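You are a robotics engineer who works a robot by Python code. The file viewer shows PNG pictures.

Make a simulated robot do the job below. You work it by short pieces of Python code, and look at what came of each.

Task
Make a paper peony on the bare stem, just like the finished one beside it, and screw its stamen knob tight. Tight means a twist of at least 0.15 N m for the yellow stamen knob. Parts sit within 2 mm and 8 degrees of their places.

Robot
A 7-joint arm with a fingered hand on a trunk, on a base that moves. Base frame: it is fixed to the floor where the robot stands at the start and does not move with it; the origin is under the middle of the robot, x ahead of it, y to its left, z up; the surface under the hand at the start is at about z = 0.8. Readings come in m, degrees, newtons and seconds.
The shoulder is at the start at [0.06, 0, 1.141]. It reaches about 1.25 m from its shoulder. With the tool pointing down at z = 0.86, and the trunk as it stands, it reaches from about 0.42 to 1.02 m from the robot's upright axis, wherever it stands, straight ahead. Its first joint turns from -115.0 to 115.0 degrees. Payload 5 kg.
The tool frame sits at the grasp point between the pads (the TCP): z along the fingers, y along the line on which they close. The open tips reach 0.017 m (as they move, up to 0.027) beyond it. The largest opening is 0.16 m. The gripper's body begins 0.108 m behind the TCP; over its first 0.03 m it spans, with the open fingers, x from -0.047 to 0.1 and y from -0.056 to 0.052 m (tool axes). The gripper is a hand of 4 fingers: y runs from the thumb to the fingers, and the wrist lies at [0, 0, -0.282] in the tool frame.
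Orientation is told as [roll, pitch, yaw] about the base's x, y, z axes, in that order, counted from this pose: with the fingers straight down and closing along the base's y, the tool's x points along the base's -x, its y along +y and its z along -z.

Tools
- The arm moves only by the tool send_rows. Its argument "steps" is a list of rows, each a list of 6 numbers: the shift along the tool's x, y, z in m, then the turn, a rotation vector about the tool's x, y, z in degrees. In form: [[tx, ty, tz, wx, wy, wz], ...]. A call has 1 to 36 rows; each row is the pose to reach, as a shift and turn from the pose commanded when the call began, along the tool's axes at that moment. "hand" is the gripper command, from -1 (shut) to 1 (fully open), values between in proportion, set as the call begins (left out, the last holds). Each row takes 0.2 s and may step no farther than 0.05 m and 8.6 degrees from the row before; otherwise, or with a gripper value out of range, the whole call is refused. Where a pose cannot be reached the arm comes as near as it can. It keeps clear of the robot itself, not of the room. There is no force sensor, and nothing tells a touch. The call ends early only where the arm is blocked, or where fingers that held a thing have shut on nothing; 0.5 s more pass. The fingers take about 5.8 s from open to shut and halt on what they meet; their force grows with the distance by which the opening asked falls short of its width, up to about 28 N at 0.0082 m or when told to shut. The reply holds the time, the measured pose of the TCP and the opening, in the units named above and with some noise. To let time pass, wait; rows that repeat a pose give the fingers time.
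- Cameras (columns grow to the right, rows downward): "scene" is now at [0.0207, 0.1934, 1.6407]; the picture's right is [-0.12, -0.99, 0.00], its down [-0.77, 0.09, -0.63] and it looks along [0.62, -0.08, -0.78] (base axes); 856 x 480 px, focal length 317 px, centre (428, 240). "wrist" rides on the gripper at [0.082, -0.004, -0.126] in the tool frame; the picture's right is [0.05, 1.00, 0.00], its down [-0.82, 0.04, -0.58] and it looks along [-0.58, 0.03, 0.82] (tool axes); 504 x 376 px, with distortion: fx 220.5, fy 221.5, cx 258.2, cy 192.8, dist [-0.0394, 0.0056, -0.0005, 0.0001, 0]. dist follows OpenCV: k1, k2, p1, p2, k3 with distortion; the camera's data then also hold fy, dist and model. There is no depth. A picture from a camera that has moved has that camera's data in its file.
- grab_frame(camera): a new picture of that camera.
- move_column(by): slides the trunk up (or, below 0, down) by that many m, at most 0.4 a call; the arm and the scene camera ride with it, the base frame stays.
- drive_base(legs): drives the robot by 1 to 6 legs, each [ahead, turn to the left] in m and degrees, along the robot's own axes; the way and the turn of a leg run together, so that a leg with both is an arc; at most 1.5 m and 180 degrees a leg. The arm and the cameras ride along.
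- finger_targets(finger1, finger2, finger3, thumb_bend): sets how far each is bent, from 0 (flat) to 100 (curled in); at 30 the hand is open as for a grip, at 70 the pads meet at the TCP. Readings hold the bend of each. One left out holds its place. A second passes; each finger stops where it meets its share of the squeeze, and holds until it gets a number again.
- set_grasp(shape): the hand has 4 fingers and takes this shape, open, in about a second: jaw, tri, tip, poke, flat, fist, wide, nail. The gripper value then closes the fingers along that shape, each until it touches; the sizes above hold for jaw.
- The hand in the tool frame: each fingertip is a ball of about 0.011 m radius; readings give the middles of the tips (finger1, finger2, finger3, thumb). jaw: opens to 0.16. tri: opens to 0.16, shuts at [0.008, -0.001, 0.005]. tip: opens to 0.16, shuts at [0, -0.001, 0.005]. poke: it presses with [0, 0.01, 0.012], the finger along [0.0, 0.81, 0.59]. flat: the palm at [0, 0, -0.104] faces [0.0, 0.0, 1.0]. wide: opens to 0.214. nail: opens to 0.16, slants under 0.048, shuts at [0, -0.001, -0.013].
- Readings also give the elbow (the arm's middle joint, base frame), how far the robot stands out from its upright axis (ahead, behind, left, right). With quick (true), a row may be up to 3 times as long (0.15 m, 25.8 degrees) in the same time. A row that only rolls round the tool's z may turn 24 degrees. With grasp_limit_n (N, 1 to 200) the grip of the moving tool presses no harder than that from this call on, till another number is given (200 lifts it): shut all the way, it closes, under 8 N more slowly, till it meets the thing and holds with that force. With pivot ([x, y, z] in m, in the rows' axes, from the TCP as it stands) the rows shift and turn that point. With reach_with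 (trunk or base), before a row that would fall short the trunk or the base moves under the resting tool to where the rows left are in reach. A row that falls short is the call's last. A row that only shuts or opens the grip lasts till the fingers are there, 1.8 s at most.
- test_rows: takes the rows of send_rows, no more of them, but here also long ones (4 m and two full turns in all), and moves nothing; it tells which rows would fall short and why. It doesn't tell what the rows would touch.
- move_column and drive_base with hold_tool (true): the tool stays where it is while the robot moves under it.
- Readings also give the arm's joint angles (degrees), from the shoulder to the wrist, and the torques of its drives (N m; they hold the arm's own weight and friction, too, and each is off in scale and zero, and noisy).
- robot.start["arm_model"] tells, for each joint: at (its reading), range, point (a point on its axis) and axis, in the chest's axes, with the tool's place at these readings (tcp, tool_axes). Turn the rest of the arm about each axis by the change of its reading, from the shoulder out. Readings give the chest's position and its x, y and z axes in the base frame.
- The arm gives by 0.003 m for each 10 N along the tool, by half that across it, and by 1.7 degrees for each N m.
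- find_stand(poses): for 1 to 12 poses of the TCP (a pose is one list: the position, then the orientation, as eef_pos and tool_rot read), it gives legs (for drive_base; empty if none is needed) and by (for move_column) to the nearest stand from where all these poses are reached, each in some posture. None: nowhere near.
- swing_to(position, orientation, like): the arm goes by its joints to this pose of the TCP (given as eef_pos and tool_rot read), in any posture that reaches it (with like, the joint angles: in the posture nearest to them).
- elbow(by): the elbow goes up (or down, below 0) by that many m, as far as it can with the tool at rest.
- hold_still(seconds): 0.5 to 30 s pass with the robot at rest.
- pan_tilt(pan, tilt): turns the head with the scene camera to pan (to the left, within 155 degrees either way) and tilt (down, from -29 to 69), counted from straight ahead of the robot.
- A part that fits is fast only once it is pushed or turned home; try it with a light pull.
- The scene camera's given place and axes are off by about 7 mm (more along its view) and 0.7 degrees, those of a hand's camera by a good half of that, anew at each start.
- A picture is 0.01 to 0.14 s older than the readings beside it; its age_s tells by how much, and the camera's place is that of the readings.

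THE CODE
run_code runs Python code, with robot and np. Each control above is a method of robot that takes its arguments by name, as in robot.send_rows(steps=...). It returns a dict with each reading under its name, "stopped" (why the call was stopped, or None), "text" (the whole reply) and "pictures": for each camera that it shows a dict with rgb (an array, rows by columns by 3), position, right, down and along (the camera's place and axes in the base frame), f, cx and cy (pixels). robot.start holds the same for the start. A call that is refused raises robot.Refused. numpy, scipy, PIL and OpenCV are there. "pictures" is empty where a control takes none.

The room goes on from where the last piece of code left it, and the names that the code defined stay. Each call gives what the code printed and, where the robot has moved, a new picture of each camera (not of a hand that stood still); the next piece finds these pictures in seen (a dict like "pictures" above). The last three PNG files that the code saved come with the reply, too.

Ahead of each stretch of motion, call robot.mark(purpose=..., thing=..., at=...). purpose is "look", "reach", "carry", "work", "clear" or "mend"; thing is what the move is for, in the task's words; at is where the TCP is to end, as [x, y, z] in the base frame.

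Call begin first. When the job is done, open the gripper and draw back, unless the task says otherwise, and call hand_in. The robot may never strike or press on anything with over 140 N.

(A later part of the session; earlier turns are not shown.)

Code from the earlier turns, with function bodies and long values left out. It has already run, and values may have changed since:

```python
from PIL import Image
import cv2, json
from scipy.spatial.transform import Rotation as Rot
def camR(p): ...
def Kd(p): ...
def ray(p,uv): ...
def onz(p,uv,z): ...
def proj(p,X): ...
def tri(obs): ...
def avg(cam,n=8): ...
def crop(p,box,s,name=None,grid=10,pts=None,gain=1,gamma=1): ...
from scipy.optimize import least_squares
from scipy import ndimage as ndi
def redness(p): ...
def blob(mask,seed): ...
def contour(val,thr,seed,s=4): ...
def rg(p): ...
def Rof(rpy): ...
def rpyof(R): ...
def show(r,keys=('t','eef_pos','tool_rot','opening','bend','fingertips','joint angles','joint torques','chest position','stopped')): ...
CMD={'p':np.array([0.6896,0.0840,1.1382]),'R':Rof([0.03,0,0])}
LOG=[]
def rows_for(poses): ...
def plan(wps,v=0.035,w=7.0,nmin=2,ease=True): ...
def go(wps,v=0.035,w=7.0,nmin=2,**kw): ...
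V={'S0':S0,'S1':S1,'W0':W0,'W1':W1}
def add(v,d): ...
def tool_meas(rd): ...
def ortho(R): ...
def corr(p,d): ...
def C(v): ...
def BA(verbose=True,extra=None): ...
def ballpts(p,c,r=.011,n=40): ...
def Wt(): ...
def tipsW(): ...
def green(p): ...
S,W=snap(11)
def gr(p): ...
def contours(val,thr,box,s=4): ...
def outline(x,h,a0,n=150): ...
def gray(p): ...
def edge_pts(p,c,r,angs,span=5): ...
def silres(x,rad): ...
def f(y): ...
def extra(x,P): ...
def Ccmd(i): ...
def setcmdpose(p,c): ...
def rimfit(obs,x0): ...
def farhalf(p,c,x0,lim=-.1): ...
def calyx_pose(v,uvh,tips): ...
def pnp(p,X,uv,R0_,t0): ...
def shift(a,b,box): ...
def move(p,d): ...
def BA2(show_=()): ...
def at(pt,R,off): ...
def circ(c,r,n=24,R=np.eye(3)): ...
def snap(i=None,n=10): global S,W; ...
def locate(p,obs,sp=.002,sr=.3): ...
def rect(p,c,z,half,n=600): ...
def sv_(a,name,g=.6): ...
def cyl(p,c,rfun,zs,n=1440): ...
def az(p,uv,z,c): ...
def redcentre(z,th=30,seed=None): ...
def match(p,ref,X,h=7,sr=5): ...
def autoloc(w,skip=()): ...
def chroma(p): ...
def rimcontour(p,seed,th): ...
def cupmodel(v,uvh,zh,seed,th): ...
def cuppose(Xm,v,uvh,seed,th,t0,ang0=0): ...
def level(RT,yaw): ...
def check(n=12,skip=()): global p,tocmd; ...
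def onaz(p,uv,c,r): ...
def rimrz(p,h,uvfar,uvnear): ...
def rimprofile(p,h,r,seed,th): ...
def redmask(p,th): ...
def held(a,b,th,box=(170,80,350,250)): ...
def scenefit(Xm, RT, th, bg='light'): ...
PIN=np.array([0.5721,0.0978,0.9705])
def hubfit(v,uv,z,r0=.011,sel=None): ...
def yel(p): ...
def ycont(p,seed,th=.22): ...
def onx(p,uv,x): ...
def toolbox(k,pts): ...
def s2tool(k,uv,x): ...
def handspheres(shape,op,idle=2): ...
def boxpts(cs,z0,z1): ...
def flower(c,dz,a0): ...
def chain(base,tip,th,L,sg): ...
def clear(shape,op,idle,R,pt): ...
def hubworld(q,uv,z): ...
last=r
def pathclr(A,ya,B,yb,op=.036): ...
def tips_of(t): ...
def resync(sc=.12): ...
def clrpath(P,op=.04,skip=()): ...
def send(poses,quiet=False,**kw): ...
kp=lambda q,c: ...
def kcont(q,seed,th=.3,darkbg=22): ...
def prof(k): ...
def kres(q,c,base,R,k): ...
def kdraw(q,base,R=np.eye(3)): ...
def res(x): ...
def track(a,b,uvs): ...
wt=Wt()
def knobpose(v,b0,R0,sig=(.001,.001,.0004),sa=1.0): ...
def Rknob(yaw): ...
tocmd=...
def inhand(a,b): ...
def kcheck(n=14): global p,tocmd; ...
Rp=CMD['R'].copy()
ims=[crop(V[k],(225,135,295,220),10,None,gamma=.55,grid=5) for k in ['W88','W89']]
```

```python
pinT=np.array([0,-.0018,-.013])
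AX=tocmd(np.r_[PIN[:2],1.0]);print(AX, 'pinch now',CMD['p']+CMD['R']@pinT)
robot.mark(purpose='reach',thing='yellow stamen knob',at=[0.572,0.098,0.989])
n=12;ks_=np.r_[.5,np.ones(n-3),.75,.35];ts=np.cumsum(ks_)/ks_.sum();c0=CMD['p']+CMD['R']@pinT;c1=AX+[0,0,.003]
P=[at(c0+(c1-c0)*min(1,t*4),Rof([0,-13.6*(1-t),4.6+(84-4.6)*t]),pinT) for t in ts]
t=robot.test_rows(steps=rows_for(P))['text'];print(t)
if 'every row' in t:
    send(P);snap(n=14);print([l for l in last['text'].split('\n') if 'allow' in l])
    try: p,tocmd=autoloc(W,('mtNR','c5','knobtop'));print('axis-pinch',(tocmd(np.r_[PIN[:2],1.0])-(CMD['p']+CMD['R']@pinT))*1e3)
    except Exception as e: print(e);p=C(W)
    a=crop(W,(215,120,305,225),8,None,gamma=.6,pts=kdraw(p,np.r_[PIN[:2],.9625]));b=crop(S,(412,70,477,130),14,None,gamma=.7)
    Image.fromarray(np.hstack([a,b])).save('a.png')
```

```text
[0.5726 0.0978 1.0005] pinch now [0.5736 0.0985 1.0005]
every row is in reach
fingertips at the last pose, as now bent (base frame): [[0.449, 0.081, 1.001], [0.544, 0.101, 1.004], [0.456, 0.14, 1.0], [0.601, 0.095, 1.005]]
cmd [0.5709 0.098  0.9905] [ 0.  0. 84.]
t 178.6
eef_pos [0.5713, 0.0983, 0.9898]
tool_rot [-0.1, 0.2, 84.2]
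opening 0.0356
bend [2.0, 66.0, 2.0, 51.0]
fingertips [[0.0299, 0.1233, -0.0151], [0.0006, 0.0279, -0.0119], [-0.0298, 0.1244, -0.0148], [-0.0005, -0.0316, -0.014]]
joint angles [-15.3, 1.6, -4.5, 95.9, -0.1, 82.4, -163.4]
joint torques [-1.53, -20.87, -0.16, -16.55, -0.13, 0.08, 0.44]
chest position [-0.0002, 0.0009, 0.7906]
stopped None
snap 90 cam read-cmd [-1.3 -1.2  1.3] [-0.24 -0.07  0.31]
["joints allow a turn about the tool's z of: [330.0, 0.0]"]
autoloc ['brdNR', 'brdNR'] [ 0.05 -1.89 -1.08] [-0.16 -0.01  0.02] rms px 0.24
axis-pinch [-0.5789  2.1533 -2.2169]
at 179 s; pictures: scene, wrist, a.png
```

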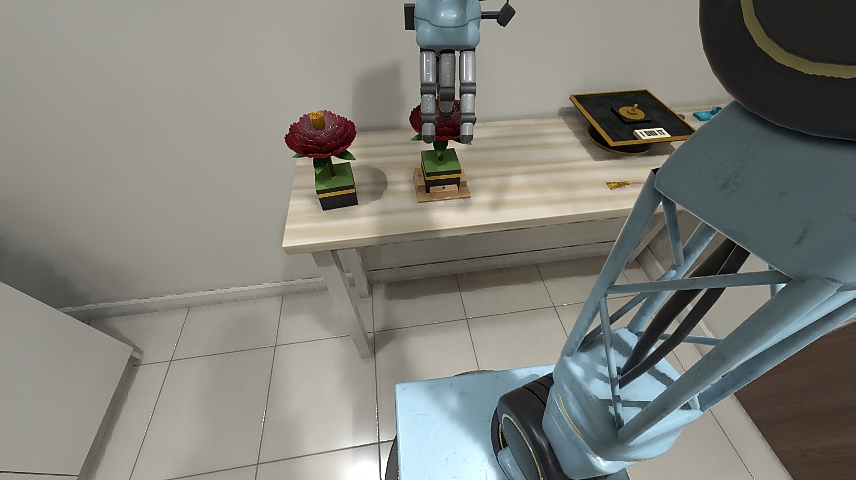

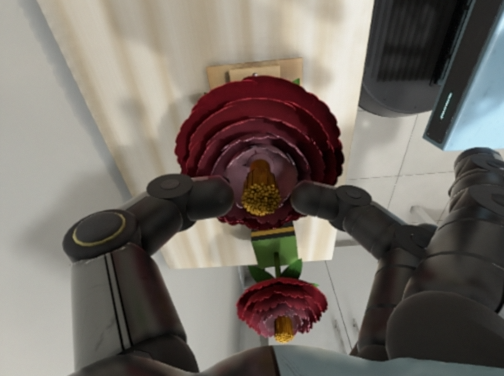

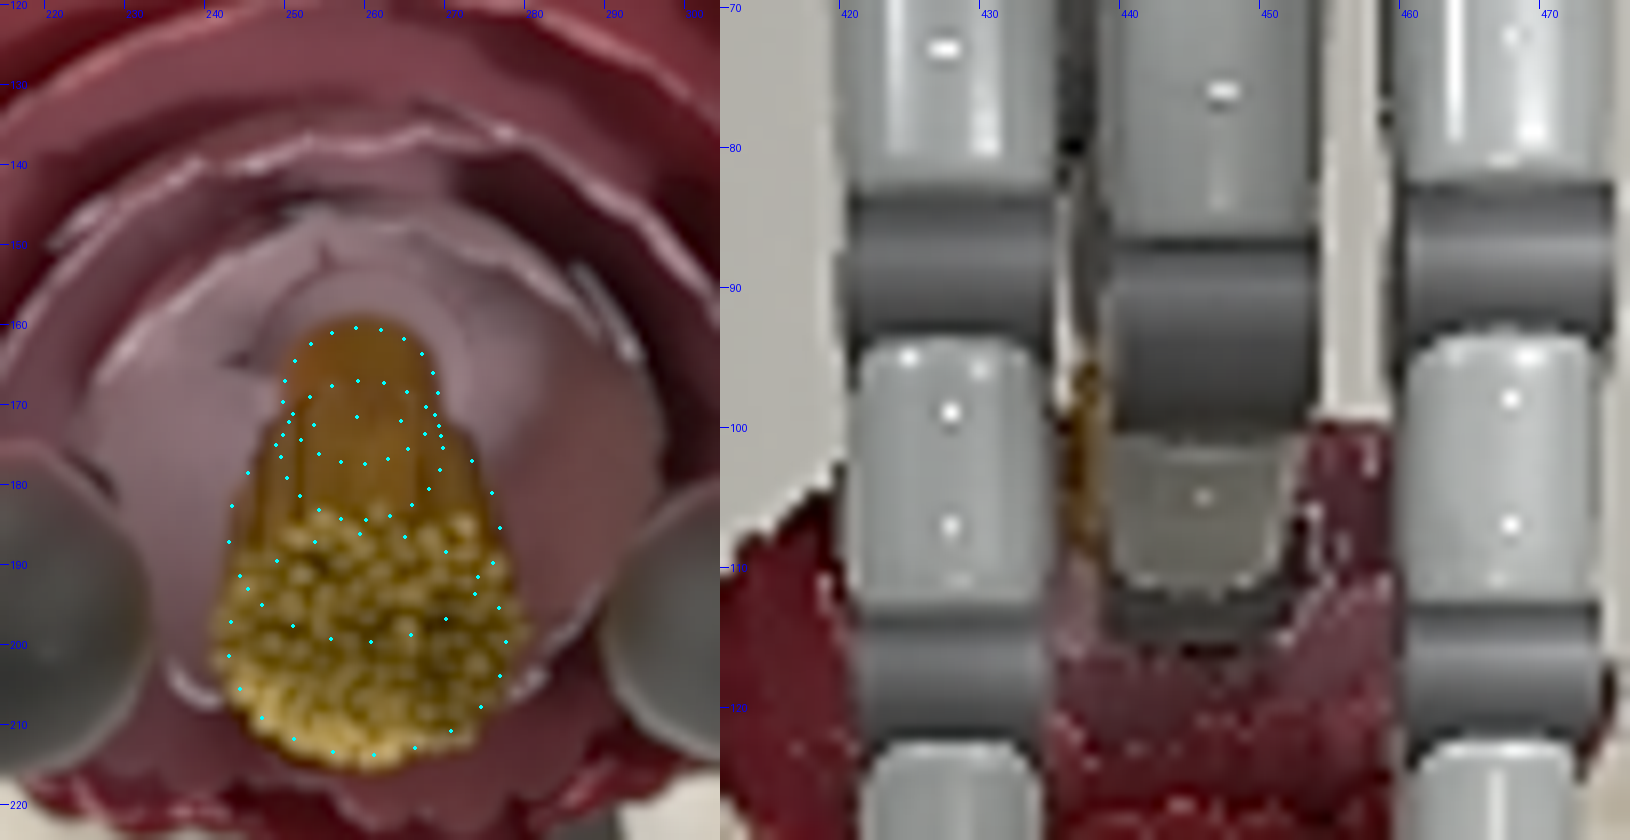

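```python
for kw in [dict(steps=[[0,0,0,0,0,22*(i+1)] for i in range(8)],pivot=[0,-.0018,-.013]),dict(steps=[[0,0,0,0,0,22*(i+1)] for i in range(14)],pivot=[0,-.0018,-.013])]:
    try: print(robot.test_rows(**kw)['text'])
    except Exception as e: print('ERR',e)
g=CMD['p']+[-.0002,.0013,-.0018];Rs=CMD['R'].copy()
send([(g,Rs)]*4,hand=.016/.08-1,grasp_limit_n=8)
snap(n=14);p=C(W)
a=crop(V['W90'],(215,120,305,225),8,None,gamma=.6);b=crop(W,(215,120,305,225),8,None,gamma=.6,pts=proj(p,np.array(tipsW())))
Image.fromarray(np.hstack([a,b])).save('a.png')
```

```text
every row is in reach
fingertips at the last pose, as now bent (base frame): [[0.699, 0.123, 1.006], [0.602, 0.097, 1.003], [0.697, 0.063, 1.006], [0.543, 0.099, 1.005]]
every row is in reach
fingertips at the last pose, as now bent (base frame): [[0.506, -0.014, 1.006], [0.551, 0.076, 1.003], [0.463, 0.028, 1.006], [0.592, 0.119, 1.005]]
cmd [0.5707 0.0993 0.9887] [ 0.  0. 84.]
t 179.9
eef_pos [0.5714, 0.0982, 0.9894]
tool_rot [-0.2, 0.0, 83.9]
opening 0.0215
bend [11.0, 71.0, 11.0, 54.0]
fingertips [[0.0297, 0.1134, -0.0066], [-0.0005, 0.0192, -0.0122], [-0.0294, 0.1138, -0.006], [-0.0007, -0.0256, -0.0153]]
joint angles [-15.4, 1.6, -4.5, 96.1, 0.0, 82.1, -163.1]
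joint torques [-1.26, -22.69, 0.17, -17.61, -0.23, -0.04, 0.4]
chest position [-0.0002, 0.0009, 0.7906]
stopped None
snap 91 cam read-cmd [-1.1  1.   0.5] [-0.1  -0.13  0.04]
at 180 s; pictures: scene, wrist, a.png
```

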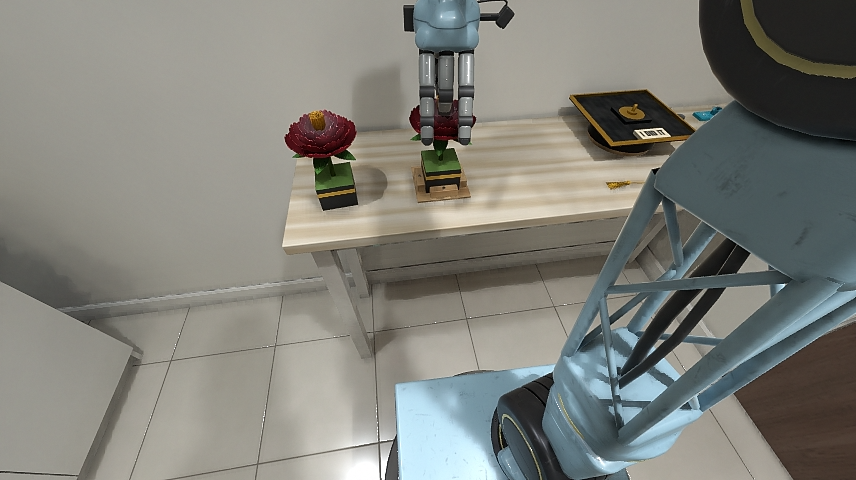

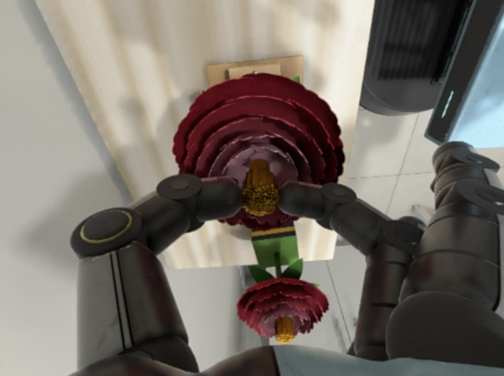

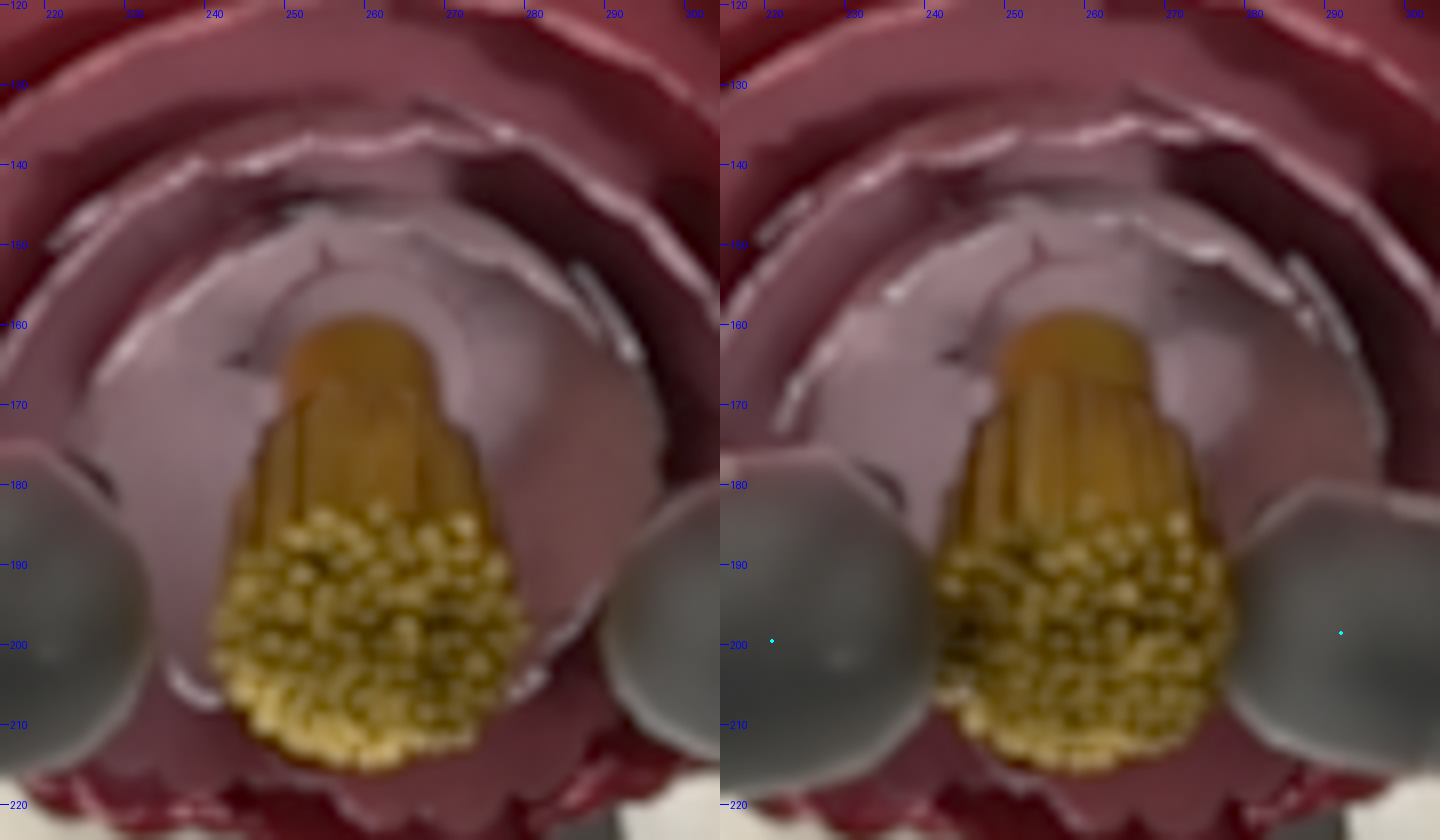

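```python
def roll(deg,step=18,dz=0,quiet=False,**kw):
    global last
    n=max(2,int(np.ceil(abs(deg)/step+1)));k=np.ones(n)
    if n>=3: k[0]=k[-1]=.5
    t=np.cumsum(k)/k.sum()
    r=robot.send_rows(steps=[[0,0,float(dz*a),0,0,float(deg*a)] for a in t],pivot=list(map(float,pinT)),**kw)
    c=CMD['p']+CMD['R']@(pinT+[0,0,dz]);CMD['R']=CMD['R']@Rot.from_euler('z',deg,degrees=True).as_matrix();CMD['p']=c-CMD['R']@pinT
    last=r;LOG.append((dict(CMD),{k:v for k,v in r.items() if k!='pictures'}))
    if not quiet: print('cmd',CMD['p'],rpyof(CMD['R']));show(r)
    if r['stopped'] or 'short' in r['text']: print('!!!',r['text'])
robot.mark(purpose='work',thing='yellow stamen knob',at=[0.572,0.098,0.988])
try: roll(88,15,dz=.0004)
except robot.Refused as e:
    print('refused',e)
    try: roll(88,15)
    except robot.Refused as e: print('refused',e);roll(88,8.4,dz=.0004)
snap(n=14);p,tocmd=autoloc(W,('mtNR','c5','knobtop'));print('axis(z=1)-pinch',(tocmd(np.r_[PIN[:2],1.0])-(CMD['p']+CMD['R']@pinT))*1e3)
a=crop(V['W91'],(215,120,305,225),8,None,gamma=.6);b=crop(W,(215,120,305,225),8,None,gamma=.6)
Image.fromarray(np.hstack([a,b])).save('a.png')
ims=[crop(V[k],(415,82,470,122),14,None,gamma=.55,grid=5) for k in ['S89','S92']]
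Image.fromarray(np.hstack(ims)).save('b.png')
```

```text
cmd [0.5726 0.1009 0.9883] [ 0.  0. -4.]
t 181.8
eef_pos [0.5722, 0.1006, 0.9879]
tool_rot [0.2, -0.1, -4.0]
opening 0.0198
bend [27.0, 71.0, 26.0, 54.0]
fingertips [[0.0296, 0.0953, 0.0055], [-0.0005, 0.0192, -0.0122], [-0.0301, 0.095, 0.0038], [-0.0001, -0.0242, -0.0135]]
joint angles [-15.9, 1.8, -5.0, 95.8, 0.4, 82.2, -75.1]
joint torques [-2.32, -21.71, 0.87, -16.07, 0.4, 0.24, 0.44]
chest position [-0.0001, 0.0008, 0.7906]
stopped None
snap 92 cam read-cmd [-0.4 -0.7  0.8] [ 0.26 -0.05  0.01]
autoloc ['brdNR', 'mbNR', 'mbFR', 'brdNR', 'brdNL', 'mbNR', 'mbFR', 'brdNR', 'brdNL', 'mbNR', 'brdNR', 'brdNL', 'mbNR', 'mbFR'] [ 0.16 -0.33  0.22] [ 0.19 -0.1  -0.12] rms px 0.31
axis(z=1)-pinch [-0.6852 -1.2042 -1.6809]
at 182 s; pictures: scene, wrist, a.png, b.png
```

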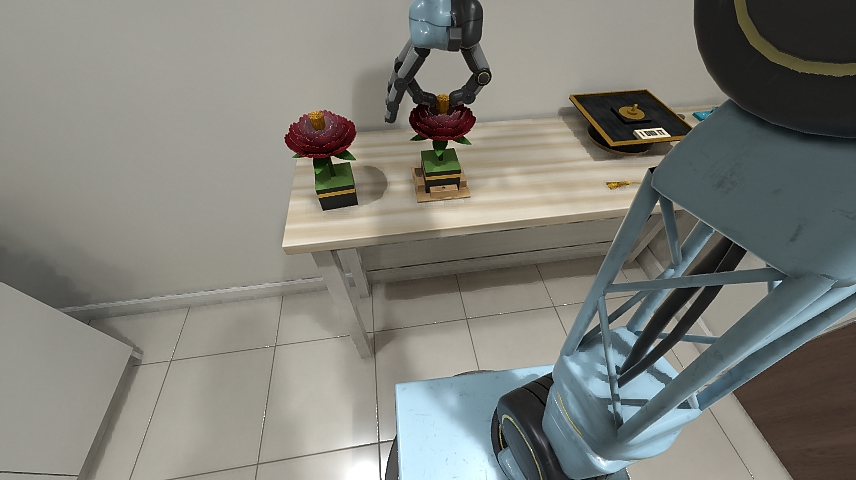

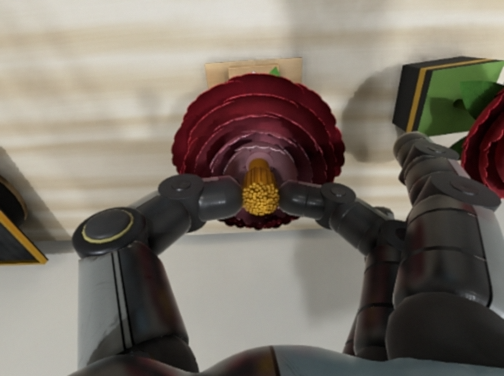

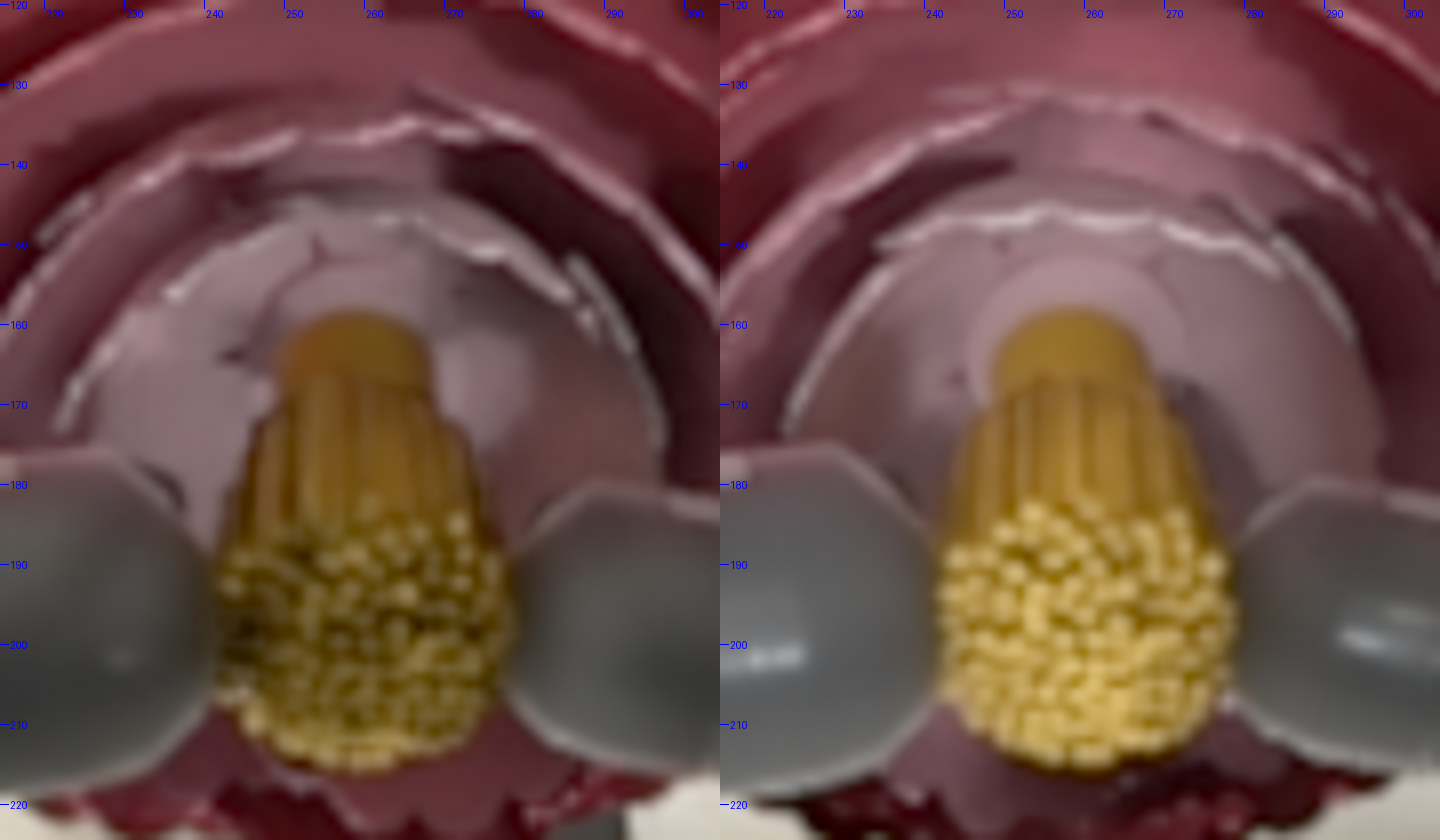

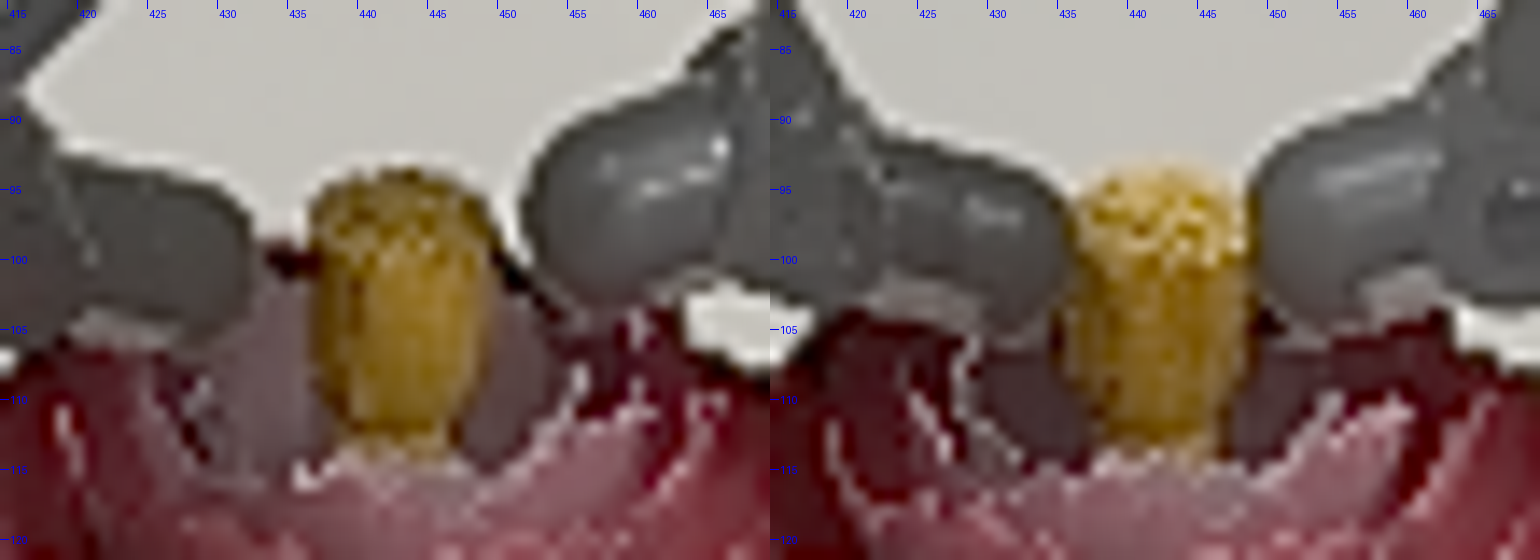

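```python
def roll(deg,step=18,sh=(0,0,0),quiet=False,**kw):
    global last
    n=max(2,int(np.ceil(abs(deg)/step+1)));k=np.ones(n)
    if n>=3: k[0]=k[-1]=.5
    t=np.cumsum(k)/k.sum();sh=np.array(sh,float)
    r=robot.send_rows(steps=[list(map(float,np.r_[CMD['R'].T@(sh*[min(1,4*a),min(1,4*a),a]),0,0,deg*a])) for a in t],pivot=list(map(float,pinT)),**kw)
    c=CMD['p']+CMD['R']@pinT+sh;CMD['R']=CMD['R']@Rot.from_euler('z',deg,degrees=True).as_matrix();CMD['p']=c-CMD['R']@pinT
    last=r;LOG.append((dict(CMD),{k:v for k,v in r.items() if k!='pictures'}))
    if not quiet: print('cmd',CMD['p'],rpyof(CMD['R']),'pinch',c);show(r)
    if r['stopped'] or 'short' in r['text']: print('!!!',r['text'])
def topview(v,dz=-.002,c=(0,0),R=.0125,n=101):
    a=np.linspace(-R,R,n);gx,gy=np.meshgrid(a,a);X=np.c_[c[0]-gy.ravel(),c[1]+pinT[1]+gx.ravel(),np.full(n*n,pinT[2]+dz)]
    u=proj(wt,X).reshape(n,n,2).astype(np.float32);I=cv2.remap(np.asarray(v['rgb'],np.float32)[...,:2].sum(2),u[...,0],u[...,1],cv2.INTER_CUBIC)
    I=np.log(np.clip(I,5,999));I=I-ndi.gaussian_filter(I,6);return I/np.sqrt(ndi.gaussian_filter(I*I,10))
def relrot(a,b):
    A=topview(a);B=topview(b,R=.0175,n=141);gx,gy=np.meshgrid(*[np.linspace(-1,1,101)]*2);m=(np.hypot(gx,gy)<.85).astype(np.float32);o=[]
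    for an in np.arange(-180,180,1.):
        T=cv2.warpAffine(A,cv2.getRotationMatrix2D((50,50),an,1),(101,101))*m
        cc=cv2.matchTemplate(B.astype(np.float32),T.astype(np.float32),cv2.TM_CCORR)/m.sum();y,x=np.unravel_index(cc.argmax(),cc.shape);o.append((cc.max(),an,(x-20)*.25,(y-20)*.25))
    o=np.array(o);i=o[:,0].argmax();sec=o[np.abs((o[:,1]-o[i,1]+180)%360-180)>10,0].max()
    print('knob turned ccw in the picture by %d deg, shift (right, down) mm %.2f %.2f, score %.2f (next %.2f)'%(o[i,1],o[i,2],o[i,3],o[i,0],sec));return o[i,1]
relrot(V['W91'],V['W92'])
try: roll(236,18,sh=(-.0004,-.001,-.0008))
except robot.Refused as e: print('refused',e)
snap(n=14);relrot(V['W92'],W)
a=crop(V['W92'],(215,120,305,225),8,None,gamma=.6);b=crop(W,(215,120,305,225),8,None,gamma=.6)
Image.fromarray(np.hstack([a,b])).save('a.png')
ims=[crop(v,(415,82,470,122),14,None,gamma=.55,grid=5) for v in [V['S92'],S]]
Image.fromarray(np.hstack(ims)).save('b.png')
```

```text
knob turned ccw in the picture by 0 deg, shift (right, down) mm 0.25 -0.50, score 0.56 (next 0.23)
cmd [0.5705 0.0972 0.9875] [  0.   0. 120.] pinch [0.572  0.0981 1.0005]
t 185.1
eef_pos [0.5707, 0.0984, 0.9872]
tool_rot [0.1, 0.1, 119.8]
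opening 0.0197
bend [27.0, 71.0, 26.0, 54.0]
fingertips [[0.0296, 0.0953, 0.0055], [-0.0005, 0.0192, -0.0122], [-0.0301, 0.095, 0.0038], [-0.0001, -0.0242, -0.0135]]
joint angles [-17.9, 1.6, -7.2, 96.2, 0.1, 82.2, 160.9]
joint torques [-0.94, -20.59, -0.67, -16.56, -0.58, 0.19, 0.39]
chest position [-0.0002, 0.0009, 0.7906]
stopped None
snap 93 cam read-cmd [-2.1 -1.8  0.4] [-0.09  0.01 -0.16]
knob turned ccw in the picture by 0 deg, shift (right, down) mm 0.00 0.00, score 0.62 (next 0.22)
at 185 s; pictures: scene, wrist, a.png, b.png
```

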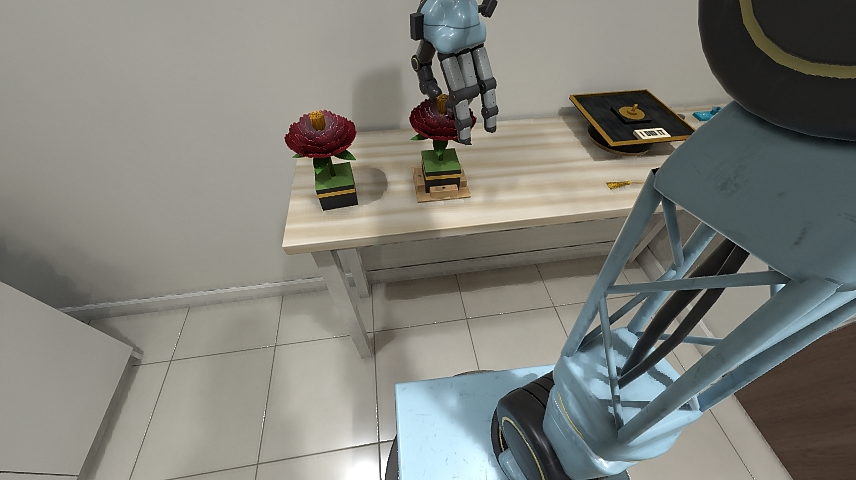

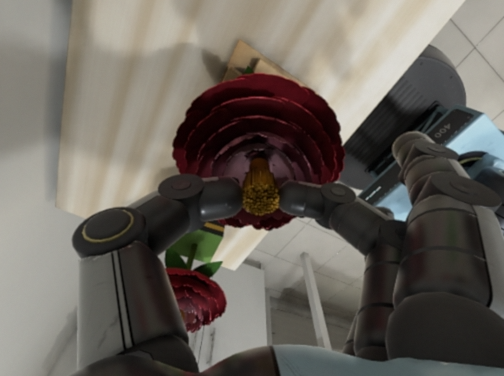

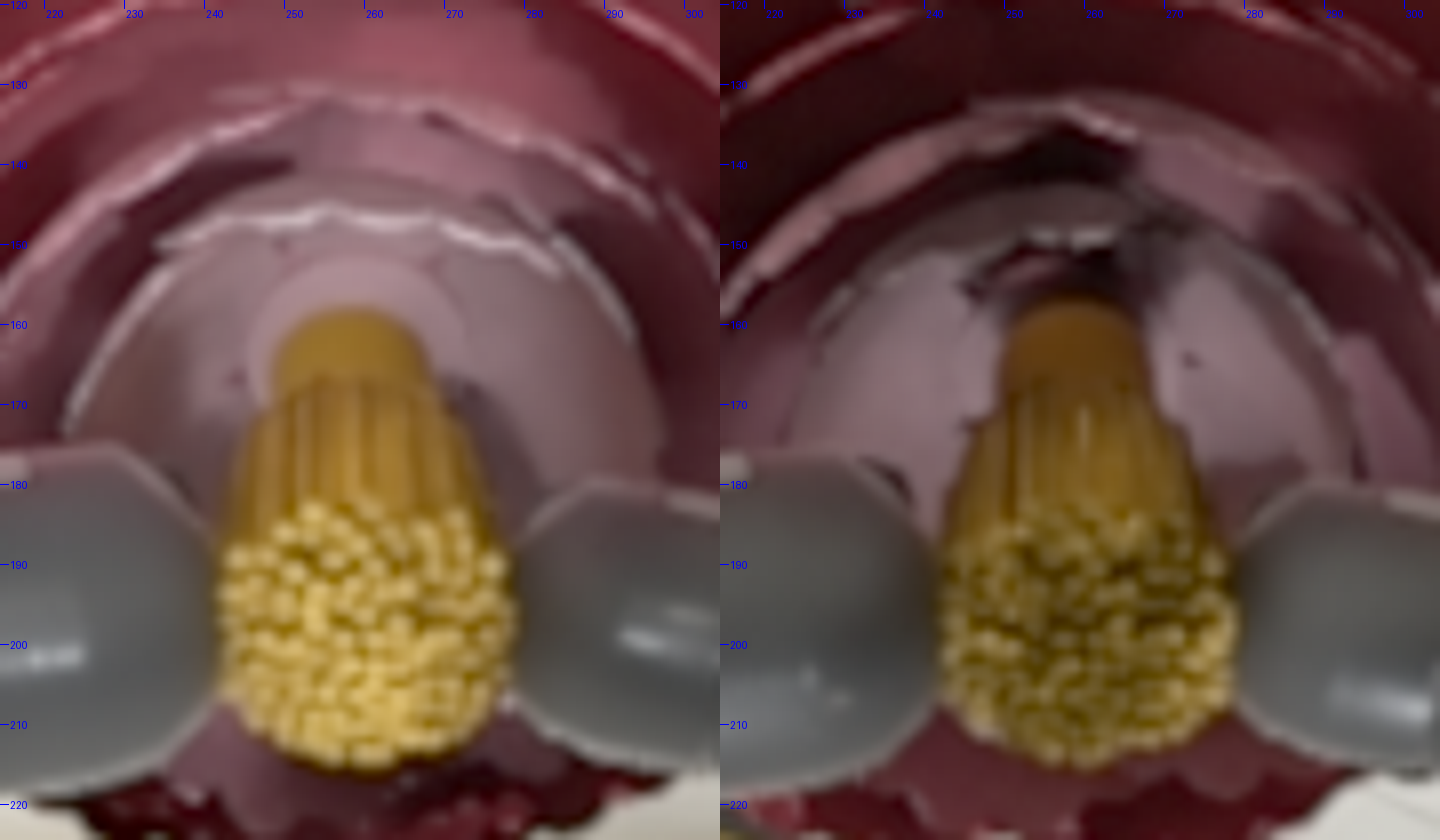

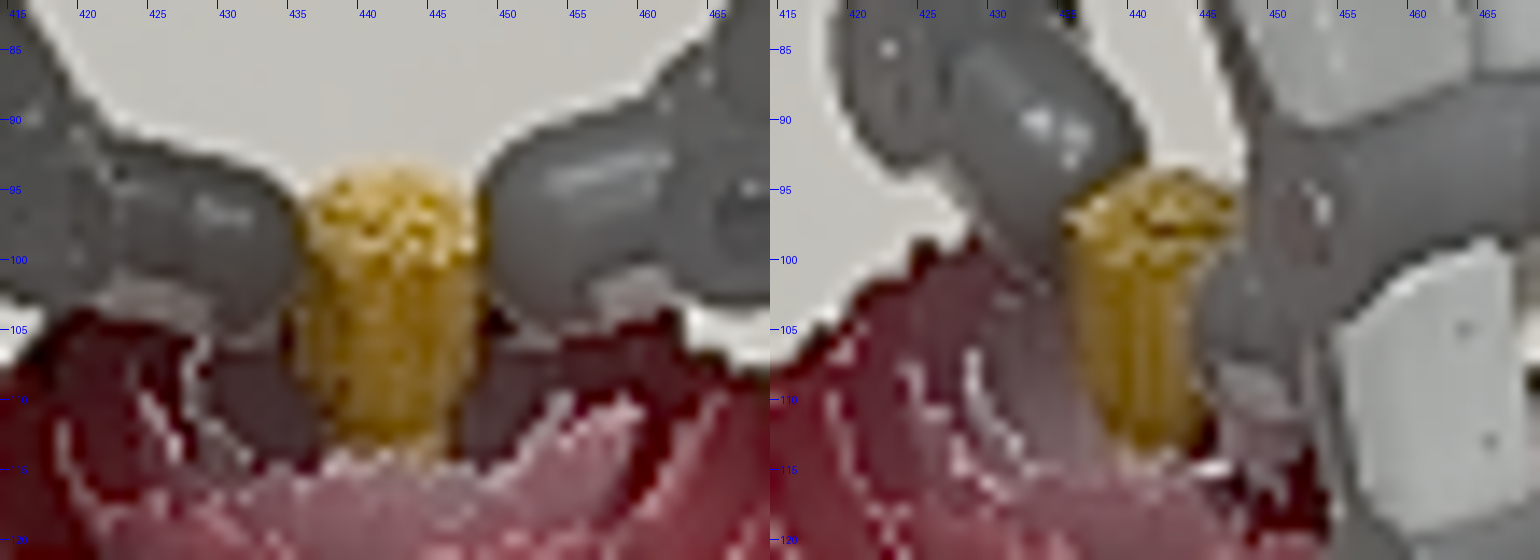

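```python
def rewind(deg,lift=.0018,op=.032):
    global last
    n=int(np.ceil(abs(deg)/23+1));k=np.ones(n);k[0]=k[-1]=.5;t=np.cumsum(k)/k.sum()
    rows=[[0,0,-.0001,0,0,0],[0,0,-.0003,0,0,0],[0,0,-lift,0,0,0]]+[[0,0,-lift,0,0,float(-deg*a)] for a in t]
    r=robot.send_rows(steps=rows,pivot=list(map(float,pinT)),hand=op/.08-1)
    c=CMD['p']+CMD['R']@(pinT+[0,0,-lift]);CMD['R']=CMD['R']@Rot.from_euler('z',-deg,degrees=True).as_matrix();CMD['p']=c-CMD['R']@pinT
    last=r;LOG.append((dict(CMD),{k:v for k,v in r.items() if k!='pictures'}));print('cmd',CMD['p'],rpyof(CMD['R']),'pinch',c);show(r)
    if r['stopped'] or 'short' in r['text']: print('!!!',r['text'])
robot.mark(purpose='reach',thing='yellow stamen knob',at=[0.570,0.098,0.989])
rewind(324)
snap(n=16);relrot(V['W90'],W)
a=crop(V['W90'],(215,120,305,225),8,None,gamma=.6,grid=5);b=crop(W,(215,120,305,225),8,None,gamma=.6,grid=5)
Image.fromarray(np.hstack([a,b])).save('a.png')
```

```text
cmd [0.5703 0.0983 0.9893] [ 0.  0. 84.] pinch [0.572  0.0981 1.0023]
t 191.1
eef_pos [0.5684, 0.0976, 0.9884]
tool_rot [0.1, -0.1, 84.3]
opening 0.0318
bend [2.0, 67.0, 2.0, 52.0]
fingertips [[0.0303, 0.1236, -0.0126], [-0.0001, 0.0267, -0.0109], [-0.0307, 0.1221, -0.0136], [0.0004, -0.0295, -0.0143]]
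joint angles [-10.5, 1.5, 0.3, 96.2, 0.1, 82.4, -163.5]
joint torques [-1.31, -20.17, -0.15, -16.86, 0.01, 0.26, 0.44]
chest position [-0.0002, 0.0009, 0.7906]
stopped None
snap 94 cam read-cmd [-1.8 -1.8 -0.9] [0.12 0.13 0.39]
knob turned ccw in the picture by 36 deg, shift (right, down) mm -2.75 0.75, score 0.42 (next 0.23)
at 191 s; pictures: scene, wrist, a.png
```

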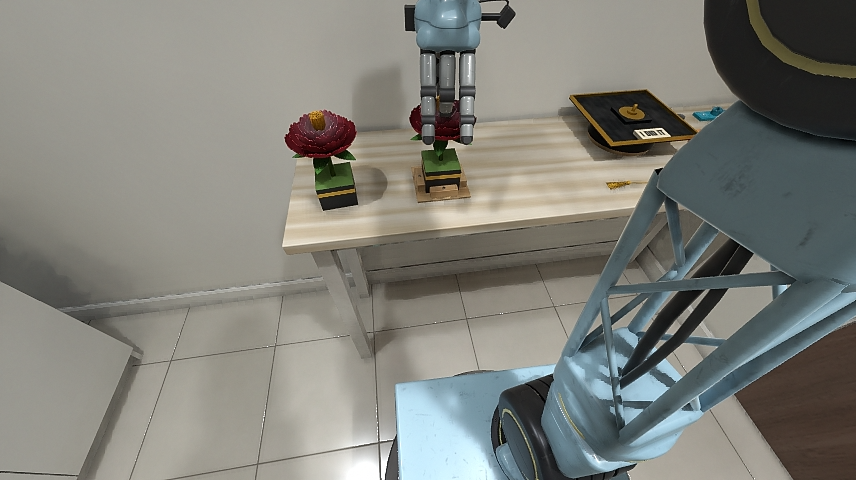

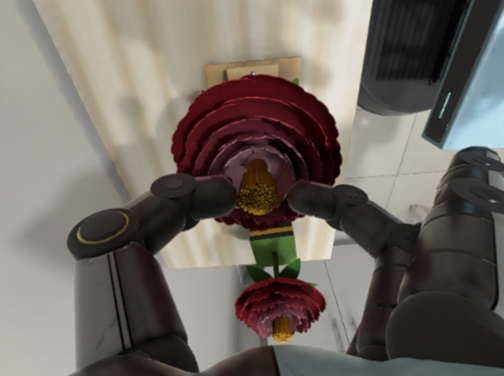

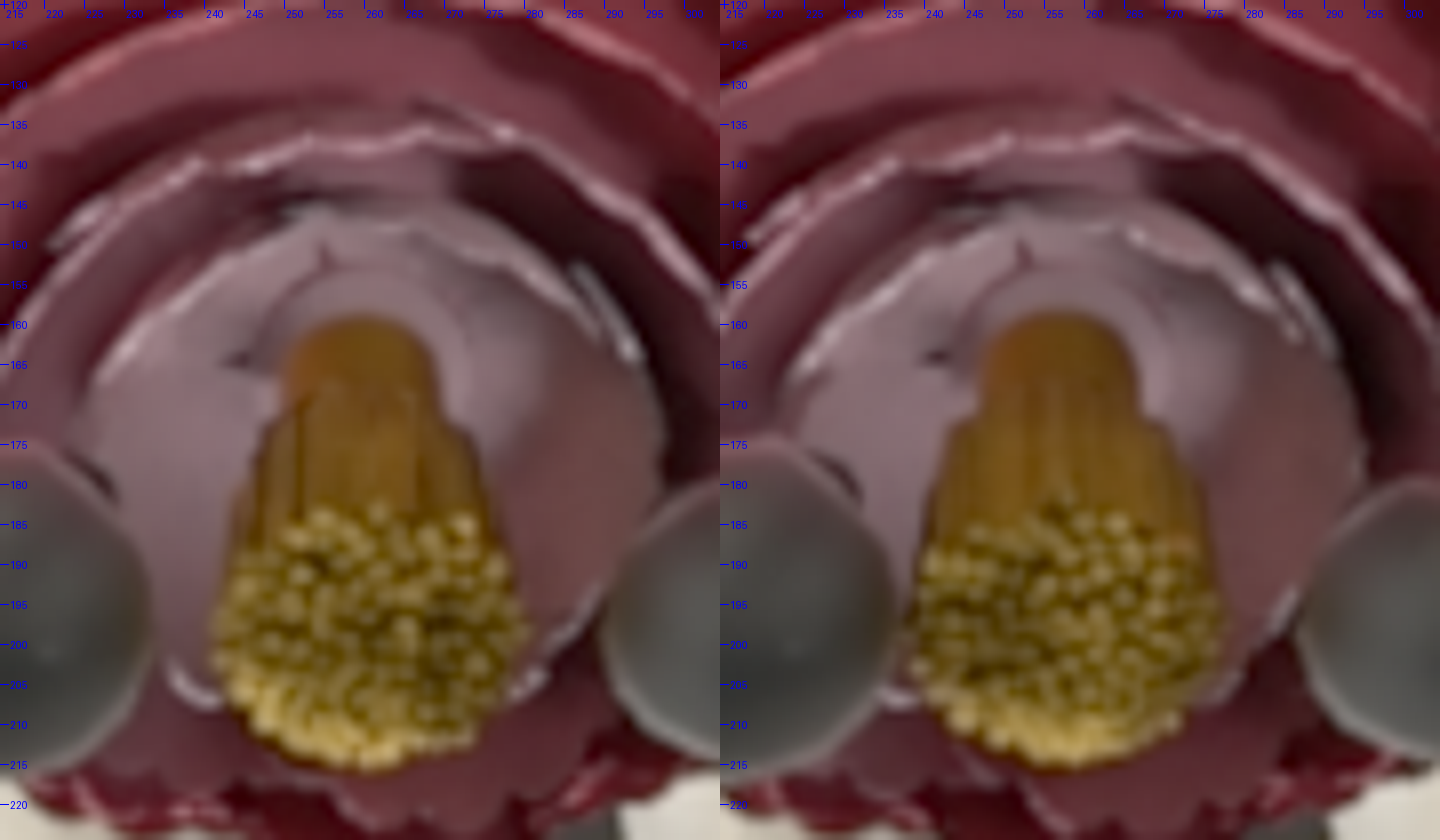

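```python
def shift(a,b,box,ch=None,x0=(0,0)):
    f=ch or (lambda v:np.log(np.asarray(v['rgb'],float).sum(2)+10));A,B=f(a),f(b)
    gx,gy=np.meshgrid(np.arange(box[0],box[2]),np.arange(box[1],box[3]));T=A[gy,gx].ravel()
    Bf=ndi.spline_filter(B)
    s=least_squares(lambda x:ndi.map_coordinates(Bf,[gy+x[1],gx+x[0]],order=3,prefilter=False).ravel()*x[2]+x[3]-T,[*x0,1,0]);return np.round(s.x[:2],2)
a,b=V['W90'],V['W94']
print('hub slits',shift(a,b,(240,160,249,169),x0=(-2,0)),shift(a,b,(249,149,262,157),x0=(-2,0)))
print('knob base',shift(a,b,(247,155,272,167),yel,x0=(-2,0)))
print('c1 rim',shift(a,b,(215,68,300,90),rg,x0=(-2,0)),'c5 rim',shift(a,b,(228,144,292,156),x0=(-2,0)),'c4 rim',shift(a,b,(228,131,292,143),x0=(-2,0)),'knob far edge',shift(a,b,(245,208,277,220),yel,x0=(-3,0)))
ims=[crop(V[k],(430,88,456,120),13,None,gamma=.6,grid=5) for k in ['S87','S88','S89','S92','S93']]
Image.fromarray(np.hstack(ims)).save('a.png')
for k in ['S86','S87','S88','S89','S92','S93']:
    y=yel(V[k])[85:104,440:445].mean(1);print(k,np.round(y,2))
```

```text
hub slits [-2.93 -0.39] [-2.64 -0.24]
knob base [-2.8 -0.6]
c1 rim [-2.2  -1.02] c5 rim [-2.78 -0.33] c4 rim [-2.94 -0.33] knob far edge [-2.36 -0.33]
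S86 [0.03 0.03 0.03 0.03 0.12 0.38 0.41 0.51 0.5  0.5  0.5  0.52 0.52 0.54 0.56 0.54 0.55 0.55 0.49]
S87 [0.03 0.03 0.03 0.03 0.03 0.03 0.03 0.18 0.37 0.46 0.48 0.51 0.47 0.5  0.47 0.54 0.53 0.52 0.52]
S88 [0.03 0.03 0.03 0.03 0.03 0.03 0.03 0.03 0.1  0.34 0.36 0.42 0.51 0.46 0.49 0.47 0.53 0.51 0.55]
S89 [0.03 0.03 0.03 0.03 0.03 0.03 0.03 0.03 0.03 0.22 0.4  0.43 0.49 0.49 0.45 0.42 0.55 0.49 0.52]
S92 [0.03 0.03 0.03 0.03 0.03 0.03 0.03 0.04 0.09 0.23 0.4  0.43 0.49 0.53 0.35 0.51 0.58 0.56 0.57]
S93 [0.03 0.03 0.03 0.03 0.03 0.03 0.04 0.05 0.14 0.23 0.36 0.43 0.39 0.5  0.34 0.47 0.57 0.49 0.47]
at 191 s; pictures: a.png
```

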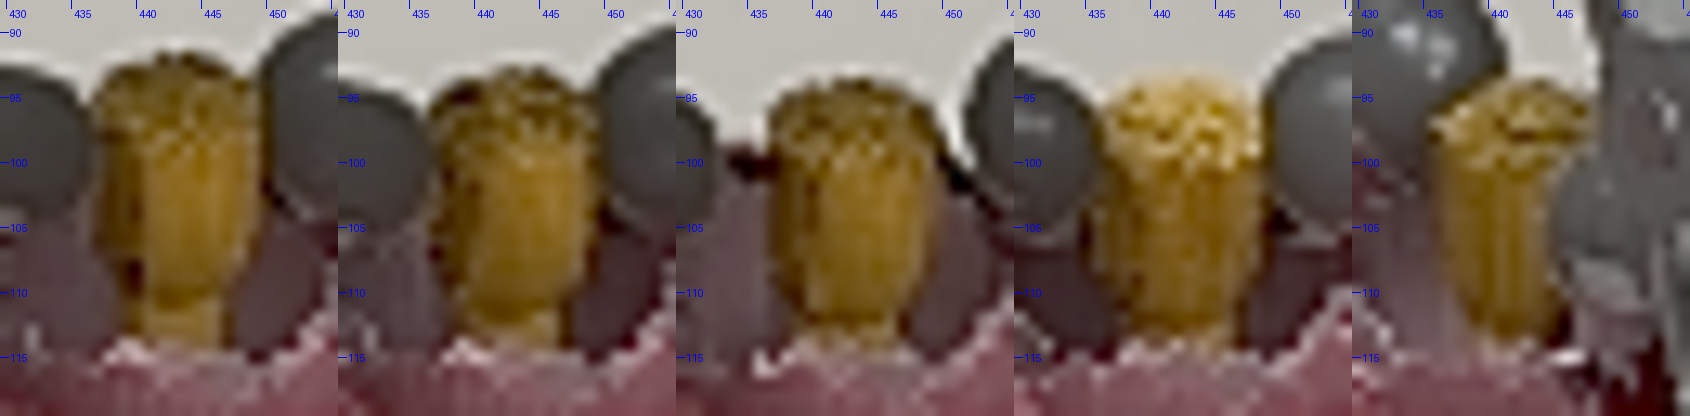

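```python
def grip(c,F=8,n=3,op=.016):
    send([at(c,CMD['R'],pinT)]*n,hand=op/.08-1,grasp_limit_n=F)
grip([.5728,.0987,1.0015],9)
snap(n=10);Wg=W
robot.mark(purpose='work',thing='yellow stamen knob',at=[0.571,0.097,0.987])
roll(324,20,sh=(-.0007,-.0006,-.0018))
snap(n=14);relrot(Wg,W)
ims=[crop(v,(225,130,295,225),7,None,gamma=.55,grid=5) for v in [Wg,V['W93'],W]]
Image.fromarray(np.hstack(ims)).save('a.png')
ims=[crop(v,(415,82,470,122),14,None,gamma=.55,grid=5) for v in [V['S93'],S]]
Image.fromarray(np.hstack(ims)).save('b.png')
```

```text
cmd [0.571  0.0989 0.9885] [ 0.  0. 84.]
t 192.2
eef_pos [0.5717, 0.0991, 0.9884]
tool_rot [0.0, -0.1, 84.1]
opening 0.0218
bend [11.0, 71.0, 11.0, 54.0]
fingertips [[0.0299, 0.1142, -0.0058], [-0.0001, 0.0196, -0.0124], [-0.0305, 0.1141, -0.0054], [0.0004, -0.0251, -0.0144]]
joint angles [-10.5, 1.6, 0.4, 96.1, 0.1, 82.4, -163.2]
joint torques [-1.78, -22.69, -0.14, -17.05, -0.26, 0.22, 0.36]
chest position [-0.0001, 0.0009, 0.7906]
stopped None
snap 95 cam read-cmd [-1.2 -1.4 -0.4] [0.13 0.09 0.07]
cmd [0.5705 0.0972 0.9867] [  0.   0. 120.] pinch [0.5721 0.0981 0.9997]
t 196.6
eef_pos [0.571, 0.0993, 0.9877]
tool_rot [0.0, 0.2, 119.7]
opening 0.0207
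bend [27.0, 71.0, 22.0, 54.0]
fingertips [[0.0302, 0.0932, 0.0051], [-0.0001, 0.0196, -0.0124], [-0.0297, 0.1, 0.0027], [-0.0011, -0.0233, -0.0139]]
joint angles [-14.1, 1.5, -3.4, 96.3, 0.0, 82.0, 161.1]
joint torques [-0.06, -20.43, -0.82, -14.66, -0.77, 0.44, 0.39]
chest position [-0.0002, 0.0009, 0.7906]
stopped None
snap 96 cam read-cmd [-3.  -1.2  1.3] [-0.11 -0.09 -0.2 ]
knob turned ccw in the picture by 0 deg, shift (right, down) mm 0.25 0.25, score 0.62 (next 0.23)
at 197 s; pictures: scene, wrist, a.png, b.png
```

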